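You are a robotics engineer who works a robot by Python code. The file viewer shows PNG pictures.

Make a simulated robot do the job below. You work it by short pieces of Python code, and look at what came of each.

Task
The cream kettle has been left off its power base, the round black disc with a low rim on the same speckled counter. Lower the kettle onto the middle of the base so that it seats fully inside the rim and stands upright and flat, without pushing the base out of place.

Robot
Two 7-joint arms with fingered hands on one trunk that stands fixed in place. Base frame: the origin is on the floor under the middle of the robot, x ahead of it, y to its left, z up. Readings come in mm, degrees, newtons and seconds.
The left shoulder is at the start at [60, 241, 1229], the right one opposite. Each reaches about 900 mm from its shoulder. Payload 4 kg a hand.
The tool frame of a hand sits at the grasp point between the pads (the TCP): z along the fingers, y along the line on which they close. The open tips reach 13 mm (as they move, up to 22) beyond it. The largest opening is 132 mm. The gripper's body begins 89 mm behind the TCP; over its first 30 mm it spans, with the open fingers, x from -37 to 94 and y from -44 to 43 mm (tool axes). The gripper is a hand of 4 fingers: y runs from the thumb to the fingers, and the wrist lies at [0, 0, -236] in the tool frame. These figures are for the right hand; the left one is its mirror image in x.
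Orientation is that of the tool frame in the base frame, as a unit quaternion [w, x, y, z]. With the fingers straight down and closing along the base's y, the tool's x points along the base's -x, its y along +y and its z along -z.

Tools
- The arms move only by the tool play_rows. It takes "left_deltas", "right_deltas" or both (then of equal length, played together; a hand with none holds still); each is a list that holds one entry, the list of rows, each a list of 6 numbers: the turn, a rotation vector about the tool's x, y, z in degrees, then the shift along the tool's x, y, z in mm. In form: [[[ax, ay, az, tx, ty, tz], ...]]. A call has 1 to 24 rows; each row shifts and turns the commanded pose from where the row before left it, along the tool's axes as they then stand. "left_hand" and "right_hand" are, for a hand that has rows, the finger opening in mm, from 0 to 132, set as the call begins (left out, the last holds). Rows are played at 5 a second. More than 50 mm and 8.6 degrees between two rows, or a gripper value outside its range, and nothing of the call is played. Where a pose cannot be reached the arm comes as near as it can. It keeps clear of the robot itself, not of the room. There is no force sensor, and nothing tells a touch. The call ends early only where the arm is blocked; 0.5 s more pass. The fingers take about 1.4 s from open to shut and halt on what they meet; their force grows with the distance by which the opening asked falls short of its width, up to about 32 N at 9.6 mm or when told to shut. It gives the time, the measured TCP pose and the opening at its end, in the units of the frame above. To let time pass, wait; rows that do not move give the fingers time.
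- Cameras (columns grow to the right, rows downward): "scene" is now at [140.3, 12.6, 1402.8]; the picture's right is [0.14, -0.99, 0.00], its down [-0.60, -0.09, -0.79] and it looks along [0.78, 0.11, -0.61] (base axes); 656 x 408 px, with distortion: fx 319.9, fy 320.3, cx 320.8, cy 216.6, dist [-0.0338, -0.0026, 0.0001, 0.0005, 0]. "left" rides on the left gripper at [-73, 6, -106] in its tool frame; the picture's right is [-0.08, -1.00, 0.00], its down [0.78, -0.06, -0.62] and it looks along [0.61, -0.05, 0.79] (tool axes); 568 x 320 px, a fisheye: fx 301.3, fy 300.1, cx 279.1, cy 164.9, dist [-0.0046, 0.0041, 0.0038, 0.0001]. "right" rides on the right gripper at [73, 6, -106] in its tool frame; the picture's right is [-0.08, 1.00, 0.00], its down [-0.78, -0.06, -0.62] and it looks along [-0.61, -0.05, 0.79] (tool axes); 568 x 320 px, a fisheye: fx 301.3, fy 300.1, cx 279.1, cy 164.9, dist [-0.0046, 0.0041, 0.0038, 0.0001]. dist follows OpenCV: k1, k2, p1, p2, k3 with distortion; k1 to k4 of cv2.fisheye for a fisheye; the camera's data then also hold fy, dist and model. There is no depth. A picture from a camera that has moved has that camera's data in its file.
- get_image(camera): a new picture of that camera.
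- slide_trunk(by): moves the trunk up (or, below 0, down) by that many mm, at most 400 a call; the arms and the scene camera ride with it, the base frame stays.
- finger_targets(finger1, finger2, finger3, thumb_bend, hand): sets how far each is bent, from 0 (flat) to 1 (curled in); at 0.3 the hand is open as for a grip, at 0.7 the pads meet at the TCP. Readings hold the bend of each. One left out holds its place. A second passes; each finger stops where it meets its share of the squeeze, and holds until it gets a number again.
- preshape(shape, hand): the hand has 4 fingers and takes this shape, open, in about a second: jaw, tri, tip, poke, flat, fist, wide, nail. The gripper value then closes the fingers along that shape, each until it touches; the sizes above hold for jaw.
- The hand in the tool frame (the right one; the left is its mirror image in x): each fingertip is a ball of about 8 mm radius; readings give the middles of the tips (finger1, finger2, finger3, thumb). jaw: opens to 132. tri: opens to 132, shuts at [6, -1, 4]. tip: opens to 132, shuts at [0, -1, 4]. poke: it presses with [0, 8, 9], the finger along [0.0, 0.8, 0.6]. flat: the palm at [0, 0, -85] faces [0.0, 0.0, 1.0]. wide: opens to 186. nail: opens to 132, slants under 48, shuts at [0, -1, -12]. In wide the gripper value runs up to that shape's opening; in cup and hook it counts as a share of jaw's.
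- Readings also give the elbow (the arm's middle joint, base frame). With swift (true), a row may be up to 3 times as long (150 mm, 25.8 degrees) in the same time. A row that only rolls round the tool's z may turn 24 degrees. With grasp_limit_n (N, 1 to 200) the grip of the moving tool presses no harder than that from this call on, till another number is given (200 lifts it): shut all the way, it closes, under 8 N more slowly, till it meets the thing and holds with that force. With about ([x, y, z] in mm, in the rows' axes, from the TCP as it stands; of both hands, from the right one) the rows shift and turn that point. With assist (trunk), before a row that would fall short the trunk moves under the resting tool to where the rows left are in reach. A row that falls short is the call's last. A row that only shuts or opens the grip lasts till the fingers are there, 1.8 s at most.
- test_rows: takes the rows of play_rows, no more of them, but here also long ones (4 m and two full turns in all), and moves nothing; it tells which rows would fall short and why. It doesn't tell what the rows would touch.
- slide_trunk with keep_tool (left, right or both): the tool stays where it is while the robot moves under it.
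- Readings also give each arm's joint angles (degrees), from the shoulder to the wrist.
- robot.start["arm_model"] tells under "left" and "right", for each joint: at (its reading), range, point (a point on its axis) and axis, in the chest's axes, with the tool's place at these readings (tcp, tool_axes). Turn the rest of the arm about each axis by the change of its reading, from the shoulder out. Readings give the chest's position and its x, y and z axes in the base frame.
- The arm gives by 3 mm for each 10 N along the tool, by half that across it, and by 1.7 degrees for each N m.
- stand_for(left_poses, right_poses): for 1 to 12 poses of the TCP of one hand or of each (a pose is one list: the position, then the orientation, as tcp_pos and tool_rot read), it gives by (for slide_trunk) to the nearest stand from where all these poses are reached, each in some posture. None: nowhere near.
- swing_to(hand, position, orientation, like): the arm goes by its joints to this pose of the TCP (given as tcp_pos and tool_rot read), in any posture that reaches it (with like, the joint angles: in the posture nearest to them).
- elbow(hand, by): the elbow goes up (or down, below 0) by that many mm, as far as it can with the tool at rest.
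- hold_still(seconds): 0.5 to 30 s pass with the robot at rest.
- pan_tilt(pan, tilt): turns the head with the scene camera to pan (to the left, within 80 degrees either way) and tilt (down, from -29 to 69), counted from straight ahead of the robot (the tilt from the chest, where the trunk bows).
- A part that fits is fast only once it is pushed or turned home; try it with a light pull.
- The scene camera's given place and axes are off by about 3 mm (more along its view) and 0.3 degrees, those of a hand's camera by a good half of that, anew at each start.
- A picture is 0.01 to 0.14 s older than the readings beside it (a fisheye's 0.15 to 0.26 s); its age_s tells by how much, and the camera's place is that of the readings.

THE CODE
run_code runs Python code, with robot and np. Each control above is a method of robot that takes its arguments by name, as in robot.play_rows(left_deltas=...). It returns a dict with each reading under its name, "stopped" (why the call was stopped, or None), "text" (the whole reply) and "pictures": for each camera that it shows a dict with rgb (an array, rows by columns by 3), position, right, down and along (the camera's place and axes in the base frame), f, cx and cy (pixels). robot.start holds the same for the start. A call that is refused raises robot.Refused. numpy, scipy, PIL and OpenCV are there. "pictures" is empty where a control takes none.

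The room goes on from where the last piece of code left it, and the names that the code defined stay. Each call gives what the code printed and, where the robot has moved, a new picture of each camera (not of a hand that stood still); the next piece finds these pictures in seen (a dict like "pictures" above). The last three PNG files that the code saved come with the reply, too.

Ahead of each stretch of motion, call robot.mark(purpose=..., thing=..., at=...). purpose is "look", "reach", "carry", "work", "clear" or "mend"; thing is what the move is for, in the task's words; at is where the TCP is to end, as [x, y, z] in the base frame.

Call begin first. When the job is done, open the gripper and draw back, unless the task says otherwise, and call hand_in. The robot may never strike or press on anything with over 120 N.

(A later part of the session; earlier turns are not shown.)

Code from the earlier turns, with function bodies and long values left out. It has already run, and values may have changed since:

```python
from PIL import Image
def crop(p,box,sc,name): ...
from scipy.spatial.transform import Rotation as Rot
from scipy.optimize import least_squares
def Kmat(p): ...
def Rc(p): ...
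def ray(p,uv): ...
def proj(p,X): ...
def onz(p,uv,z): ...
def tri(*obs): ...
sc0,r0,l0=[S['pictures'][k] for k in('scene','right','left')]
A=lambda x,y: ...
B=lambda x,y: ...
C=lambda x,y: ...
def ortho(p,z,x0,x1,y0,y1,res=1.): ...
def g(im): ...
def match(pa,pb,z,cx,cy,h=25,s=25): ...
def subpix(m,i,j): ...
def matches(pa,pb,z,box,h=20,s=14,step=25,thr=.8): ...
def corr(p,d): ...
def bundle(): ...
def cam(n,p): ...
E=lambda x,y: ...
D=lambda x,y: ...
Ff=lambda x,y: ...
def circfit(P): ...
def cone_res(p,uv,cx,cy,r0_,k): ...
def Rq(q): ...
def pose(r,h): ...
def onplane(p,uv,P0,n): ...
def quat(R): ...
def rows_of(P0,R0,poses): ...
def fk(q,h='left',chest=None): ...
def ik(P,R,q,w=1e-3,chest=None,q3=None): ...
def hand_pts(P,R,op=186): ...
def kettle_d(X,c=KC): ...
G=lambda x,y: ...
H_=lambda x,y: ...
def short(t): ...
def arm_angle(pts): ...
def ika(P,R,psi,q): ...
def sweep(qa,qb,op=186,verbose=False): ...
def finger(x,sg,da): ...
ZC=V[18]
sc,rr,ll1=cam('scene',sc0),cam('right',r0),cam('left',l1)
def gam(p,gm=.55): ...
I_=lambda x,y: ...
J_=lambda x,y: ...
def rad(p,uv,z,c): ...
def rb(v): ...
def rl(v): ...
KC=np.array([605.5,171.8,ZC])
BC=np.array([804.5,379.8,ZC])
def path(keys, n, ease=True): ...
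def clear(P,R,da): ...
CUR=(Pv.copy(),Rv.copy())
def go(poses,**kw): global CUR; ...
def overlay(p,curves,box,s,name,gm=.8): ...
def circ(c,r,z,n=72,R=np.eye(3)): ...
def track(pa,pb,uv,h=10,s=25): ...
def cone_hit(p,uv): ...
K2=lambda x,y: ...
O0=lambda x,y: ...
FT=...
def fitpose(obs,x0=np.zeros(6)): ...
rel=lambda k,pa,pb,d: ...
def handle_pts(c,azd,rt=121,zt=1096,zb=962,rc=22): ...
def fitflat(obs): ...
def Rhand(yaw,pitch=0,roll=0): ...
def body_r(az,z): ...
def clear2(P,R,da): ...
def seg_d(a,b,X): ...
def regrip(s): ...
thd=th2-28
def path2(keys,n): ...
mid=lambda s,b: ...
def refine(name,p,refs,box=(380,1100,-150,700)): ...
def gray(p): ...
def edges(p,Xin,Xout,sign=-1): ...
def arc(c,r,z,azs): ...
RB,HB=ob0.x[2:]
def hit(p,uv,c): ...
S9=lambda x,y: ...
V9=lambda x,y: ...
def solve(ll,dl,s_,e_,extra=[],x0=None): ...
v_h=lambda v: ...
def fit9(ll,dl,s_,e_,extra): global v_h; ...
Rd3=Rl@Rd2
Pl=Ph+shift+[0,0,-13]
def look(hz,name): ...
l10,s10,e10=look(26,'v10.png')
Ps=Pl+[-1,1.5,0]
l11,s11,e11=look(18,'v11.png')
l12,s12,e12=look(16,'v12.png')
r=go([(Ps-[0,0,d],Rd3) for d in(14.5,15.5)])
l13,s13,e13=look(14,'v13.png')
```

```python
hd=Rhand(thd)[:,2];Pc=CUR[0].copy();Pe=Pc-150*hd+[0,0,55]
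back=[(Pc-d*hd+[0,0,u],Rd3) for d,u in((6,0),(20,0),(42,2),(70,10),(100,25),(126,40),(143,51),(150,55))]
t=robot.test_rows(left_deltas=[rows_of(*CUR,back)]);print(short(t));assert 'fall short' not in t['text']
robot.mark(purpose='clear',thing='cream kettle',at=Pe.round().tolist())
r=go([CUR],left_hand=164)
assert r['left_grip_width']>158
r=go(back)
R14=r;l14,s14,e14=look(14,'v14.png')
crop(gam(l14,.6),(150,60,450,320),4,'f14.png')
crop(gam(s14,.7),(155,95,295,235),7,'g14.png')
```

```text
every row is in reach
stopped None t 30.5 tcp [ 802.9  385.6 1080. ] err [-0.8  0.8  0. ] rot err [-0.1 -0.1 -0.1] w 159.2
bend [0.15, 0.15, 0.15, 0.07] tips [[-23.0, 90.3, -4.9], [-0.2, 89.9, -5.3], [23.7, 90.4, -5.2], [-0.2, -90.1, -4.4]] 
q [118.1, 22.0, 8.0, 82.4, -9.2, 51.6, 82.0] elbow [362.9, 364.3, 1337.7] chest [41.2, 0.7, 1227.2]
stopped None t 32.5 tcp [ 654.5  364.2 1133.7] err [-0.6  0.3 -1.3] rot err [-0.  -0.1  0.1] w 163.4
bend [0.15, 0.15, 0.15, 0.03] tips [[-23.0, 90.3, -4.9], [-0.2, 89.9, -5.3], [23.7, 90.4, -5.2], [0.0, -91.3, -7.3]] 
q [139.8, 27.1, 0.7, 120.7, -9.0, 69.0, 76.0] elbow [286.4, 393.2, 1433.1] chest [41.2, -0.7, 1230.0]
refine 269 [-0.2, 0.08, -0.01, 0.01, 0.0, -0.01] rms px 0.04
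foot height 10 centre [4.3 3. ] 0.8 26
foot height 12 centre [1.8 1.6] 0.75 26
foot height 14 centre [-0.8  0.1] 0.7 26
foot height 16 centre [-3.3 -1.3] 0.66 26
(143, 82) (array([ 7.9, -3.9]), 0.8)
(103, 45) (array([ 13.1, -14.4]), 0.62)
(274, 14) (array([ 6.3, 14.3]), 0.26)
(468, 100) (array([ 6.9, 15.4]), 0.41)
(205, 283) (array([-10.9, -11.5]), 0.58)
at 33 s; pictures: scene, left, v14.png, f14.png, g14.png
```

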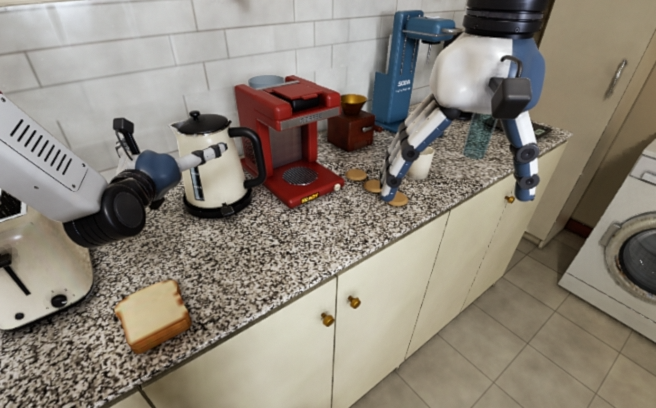

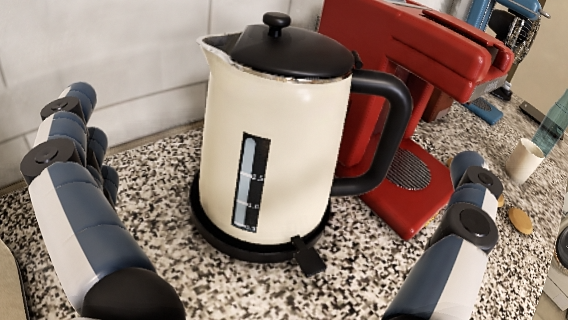

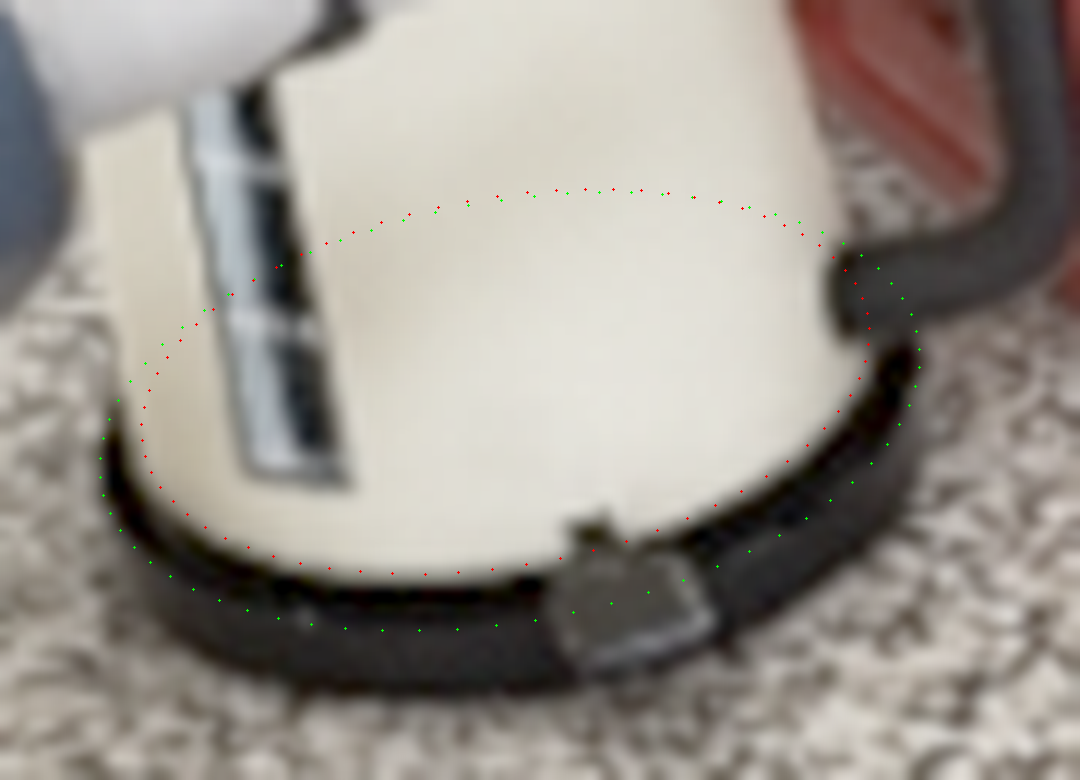

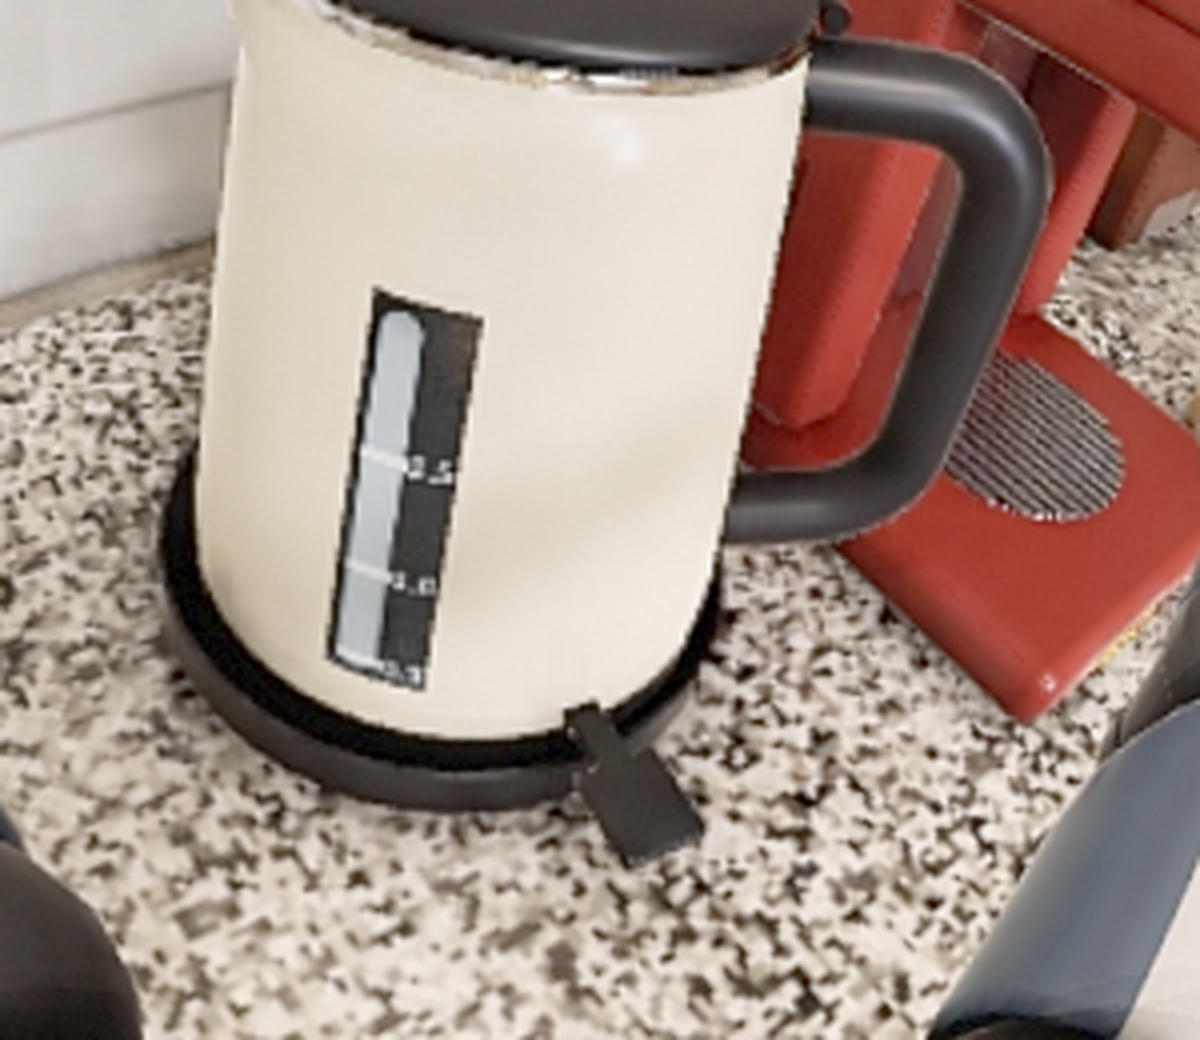

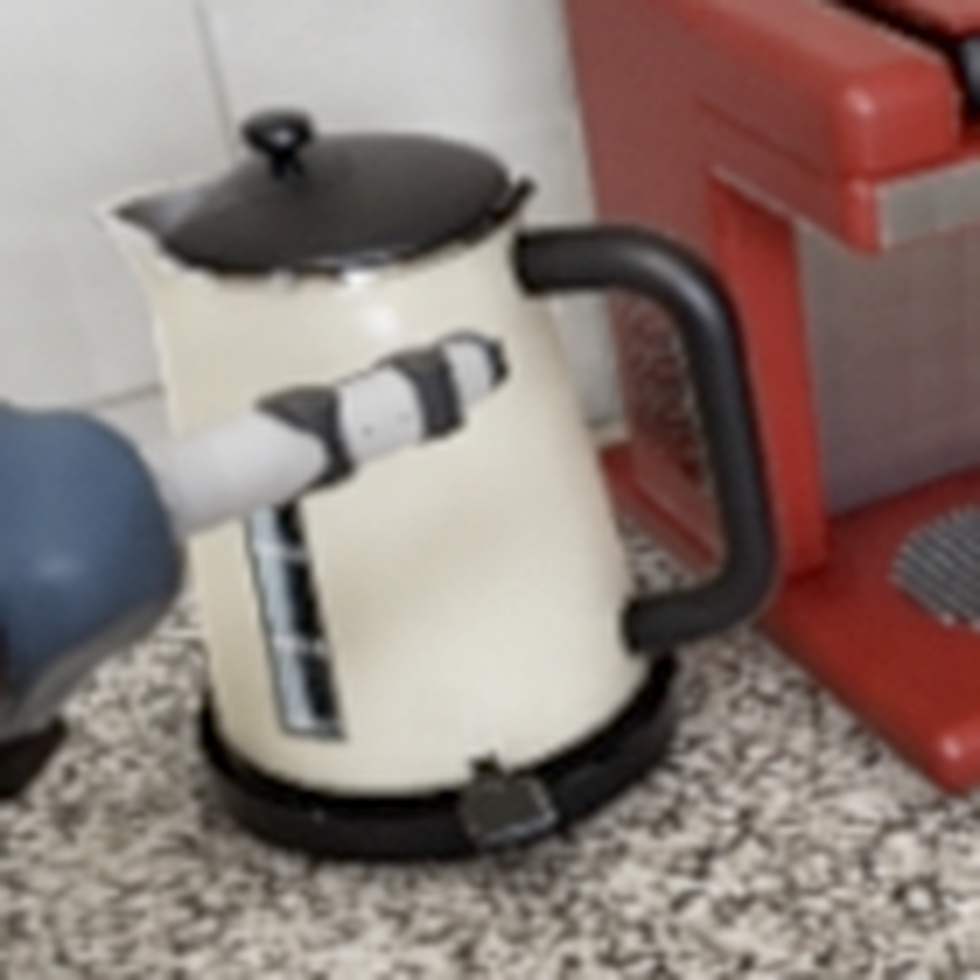

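```python
ll14=refine('left',l14,[sc,ll1])
F14=lambda x,y:(150+x/4-.5,60+y/4-.5);G14=lambda x,y:(155+x/7-.5,95+y/7-.5)
ex=[('wtl',ll14,F14(374,287)),('wtr',ll14,F14(485,317)),('wbr',ll14,F14(427,692)),('wbl',ll14,F14(327,657)),('lever2',ll14,F14(630,866)),('spout',ll14,(197,39.5)),('knob',ll14,(276.5,17)),
('knob',s14,G14(278,128)),('spout',s14,G14(100,208)),('wbr',s14,G14(347,741)),('wbl',s14,G14(283,733))]
el=edges(ll14,arc(BC,RB,ZC+14+HB+10,np.arange(130,205,4.)),arc(BC,RB,ZC+14+HB-8,np.arange(130,205,4.)))
def f(v):
    Rk=Rot.from_rotvec(np.radians(v[3:])).as_matrix();c=BC+v[:3];out=[proj(p,c+Rk@(FT[k]-KC))-uv for k,p,uv in ex]
    n=Rk[:,2];c0=c+n*HB
    for p,e_ in((s14,e14),(ll14,el)):
        d=ray(p,e_);X=p['position']+d*(((c0-p['position'])@n)/(d@n))[:,None];out.append((np.linalg.norm(X-c0,axis=1)-RB)/2)
    return np.concatenate(out)
o=least_squares(f,[0,0,14,0,0,-28],loss='soft_l1');Rk=Rot.from_rotvec(np.radians(o.x[3:])).as_matrix()
print('foot - base',o.x[:3],'lean',np.degrees(Rk[:2,2]).round(2).tolist(),'yaw',o.x[5],o.fun[:22])
overlay(ll14,[(circ(BC,88,ZC+23,120),(0,255,0)),(circ(BC,RB,ZC+14+HB,120),(255,0,0))],(175,160,345,285),7,'z14.png',gm=.55)
a=ortho(sc,ZC+12,690,900,270,490,.3);b=ortho(s14,ZC+12,690,900,270,490,.3);Image.fromarray(np.hstack([a,b])).save('z15.png')
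for uv in[(150,315),(355,174),(300,175),(60,300)]:print(uv,track(sc0,s14,uv,h=10,s=6))
```

```text
refine 104 [1.0, -0.89, 1.18, -0.1, 0.05, -0.2] rms px 0.12
foot - base [-2.9 -1.4 15.8] lean [-0.08, -0.05] yaw -28.61786449609252 [-0.3 -0.3 -0.6  0.  -0.1 -0.5  0.1 -0.1  0.5 -0.4 -0.8 -0.5  1.2  0.3  0.1  0.  -0.5  0.4  0.6  0.2 -0.2 -0.6]
(150, 315) (array([-1.8, -1.3]), 0.73)
(355, 174) (array([-0.1, -0. ]), 0.96)
(300, 175) (array([0.3, 3. ]), 0.38)
(60, 300) (array([-0.4,  0. ]), 0.99)
at 33 s; pictures: z14.png, z15.png
```

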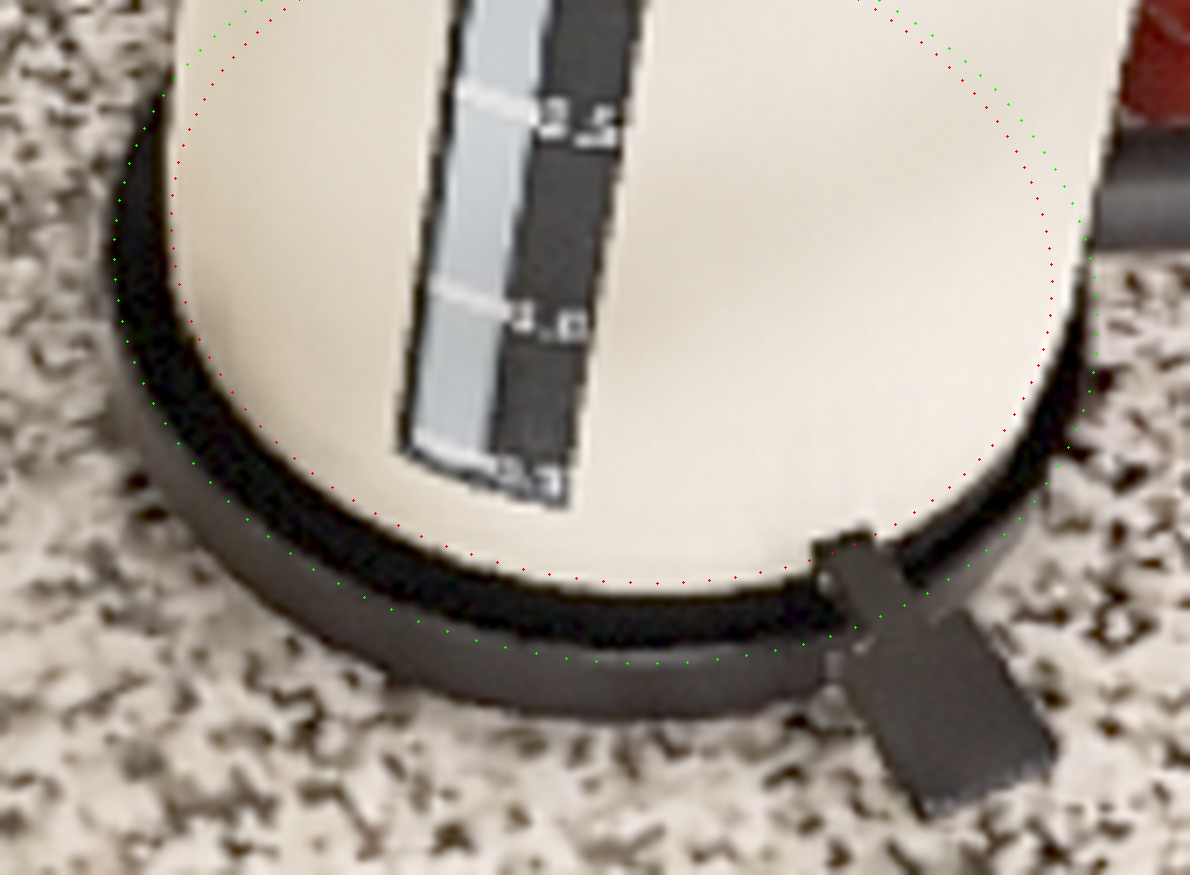

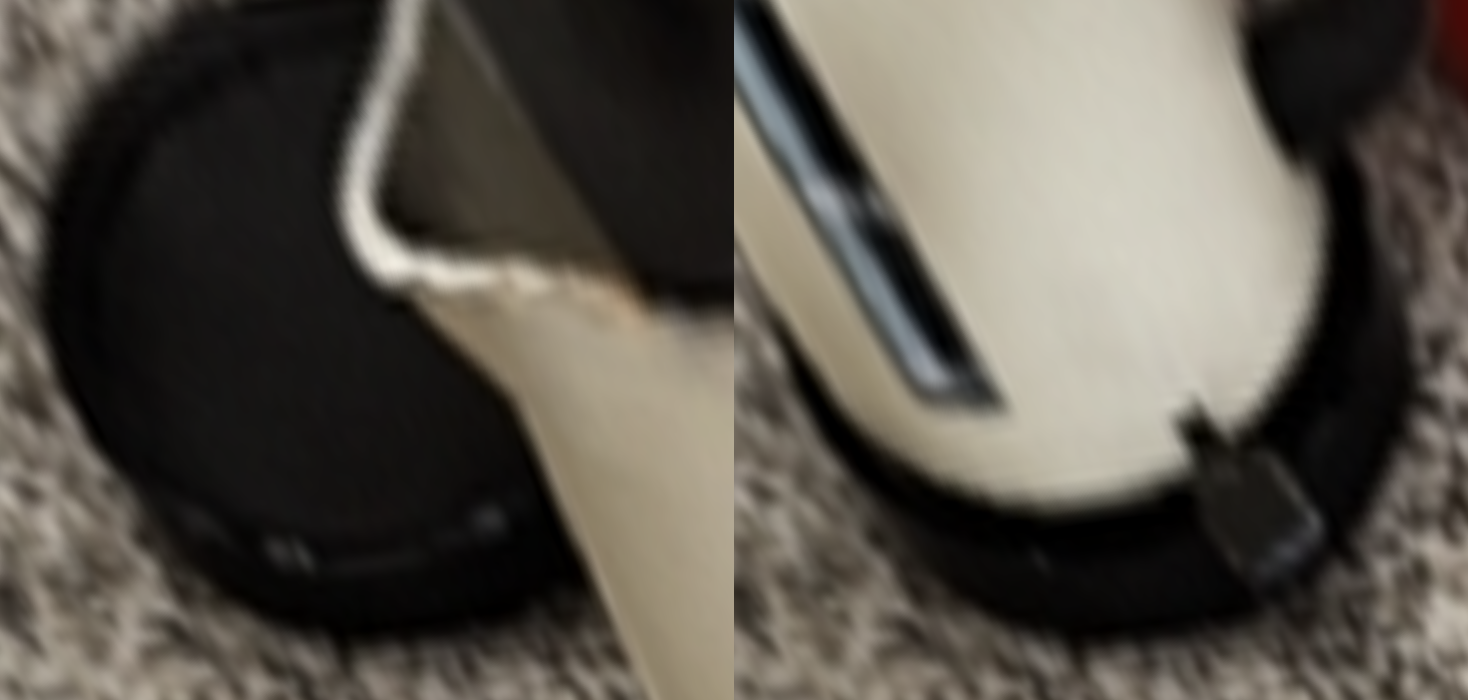

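Request:
hand_in()

```text
Handed in.
```

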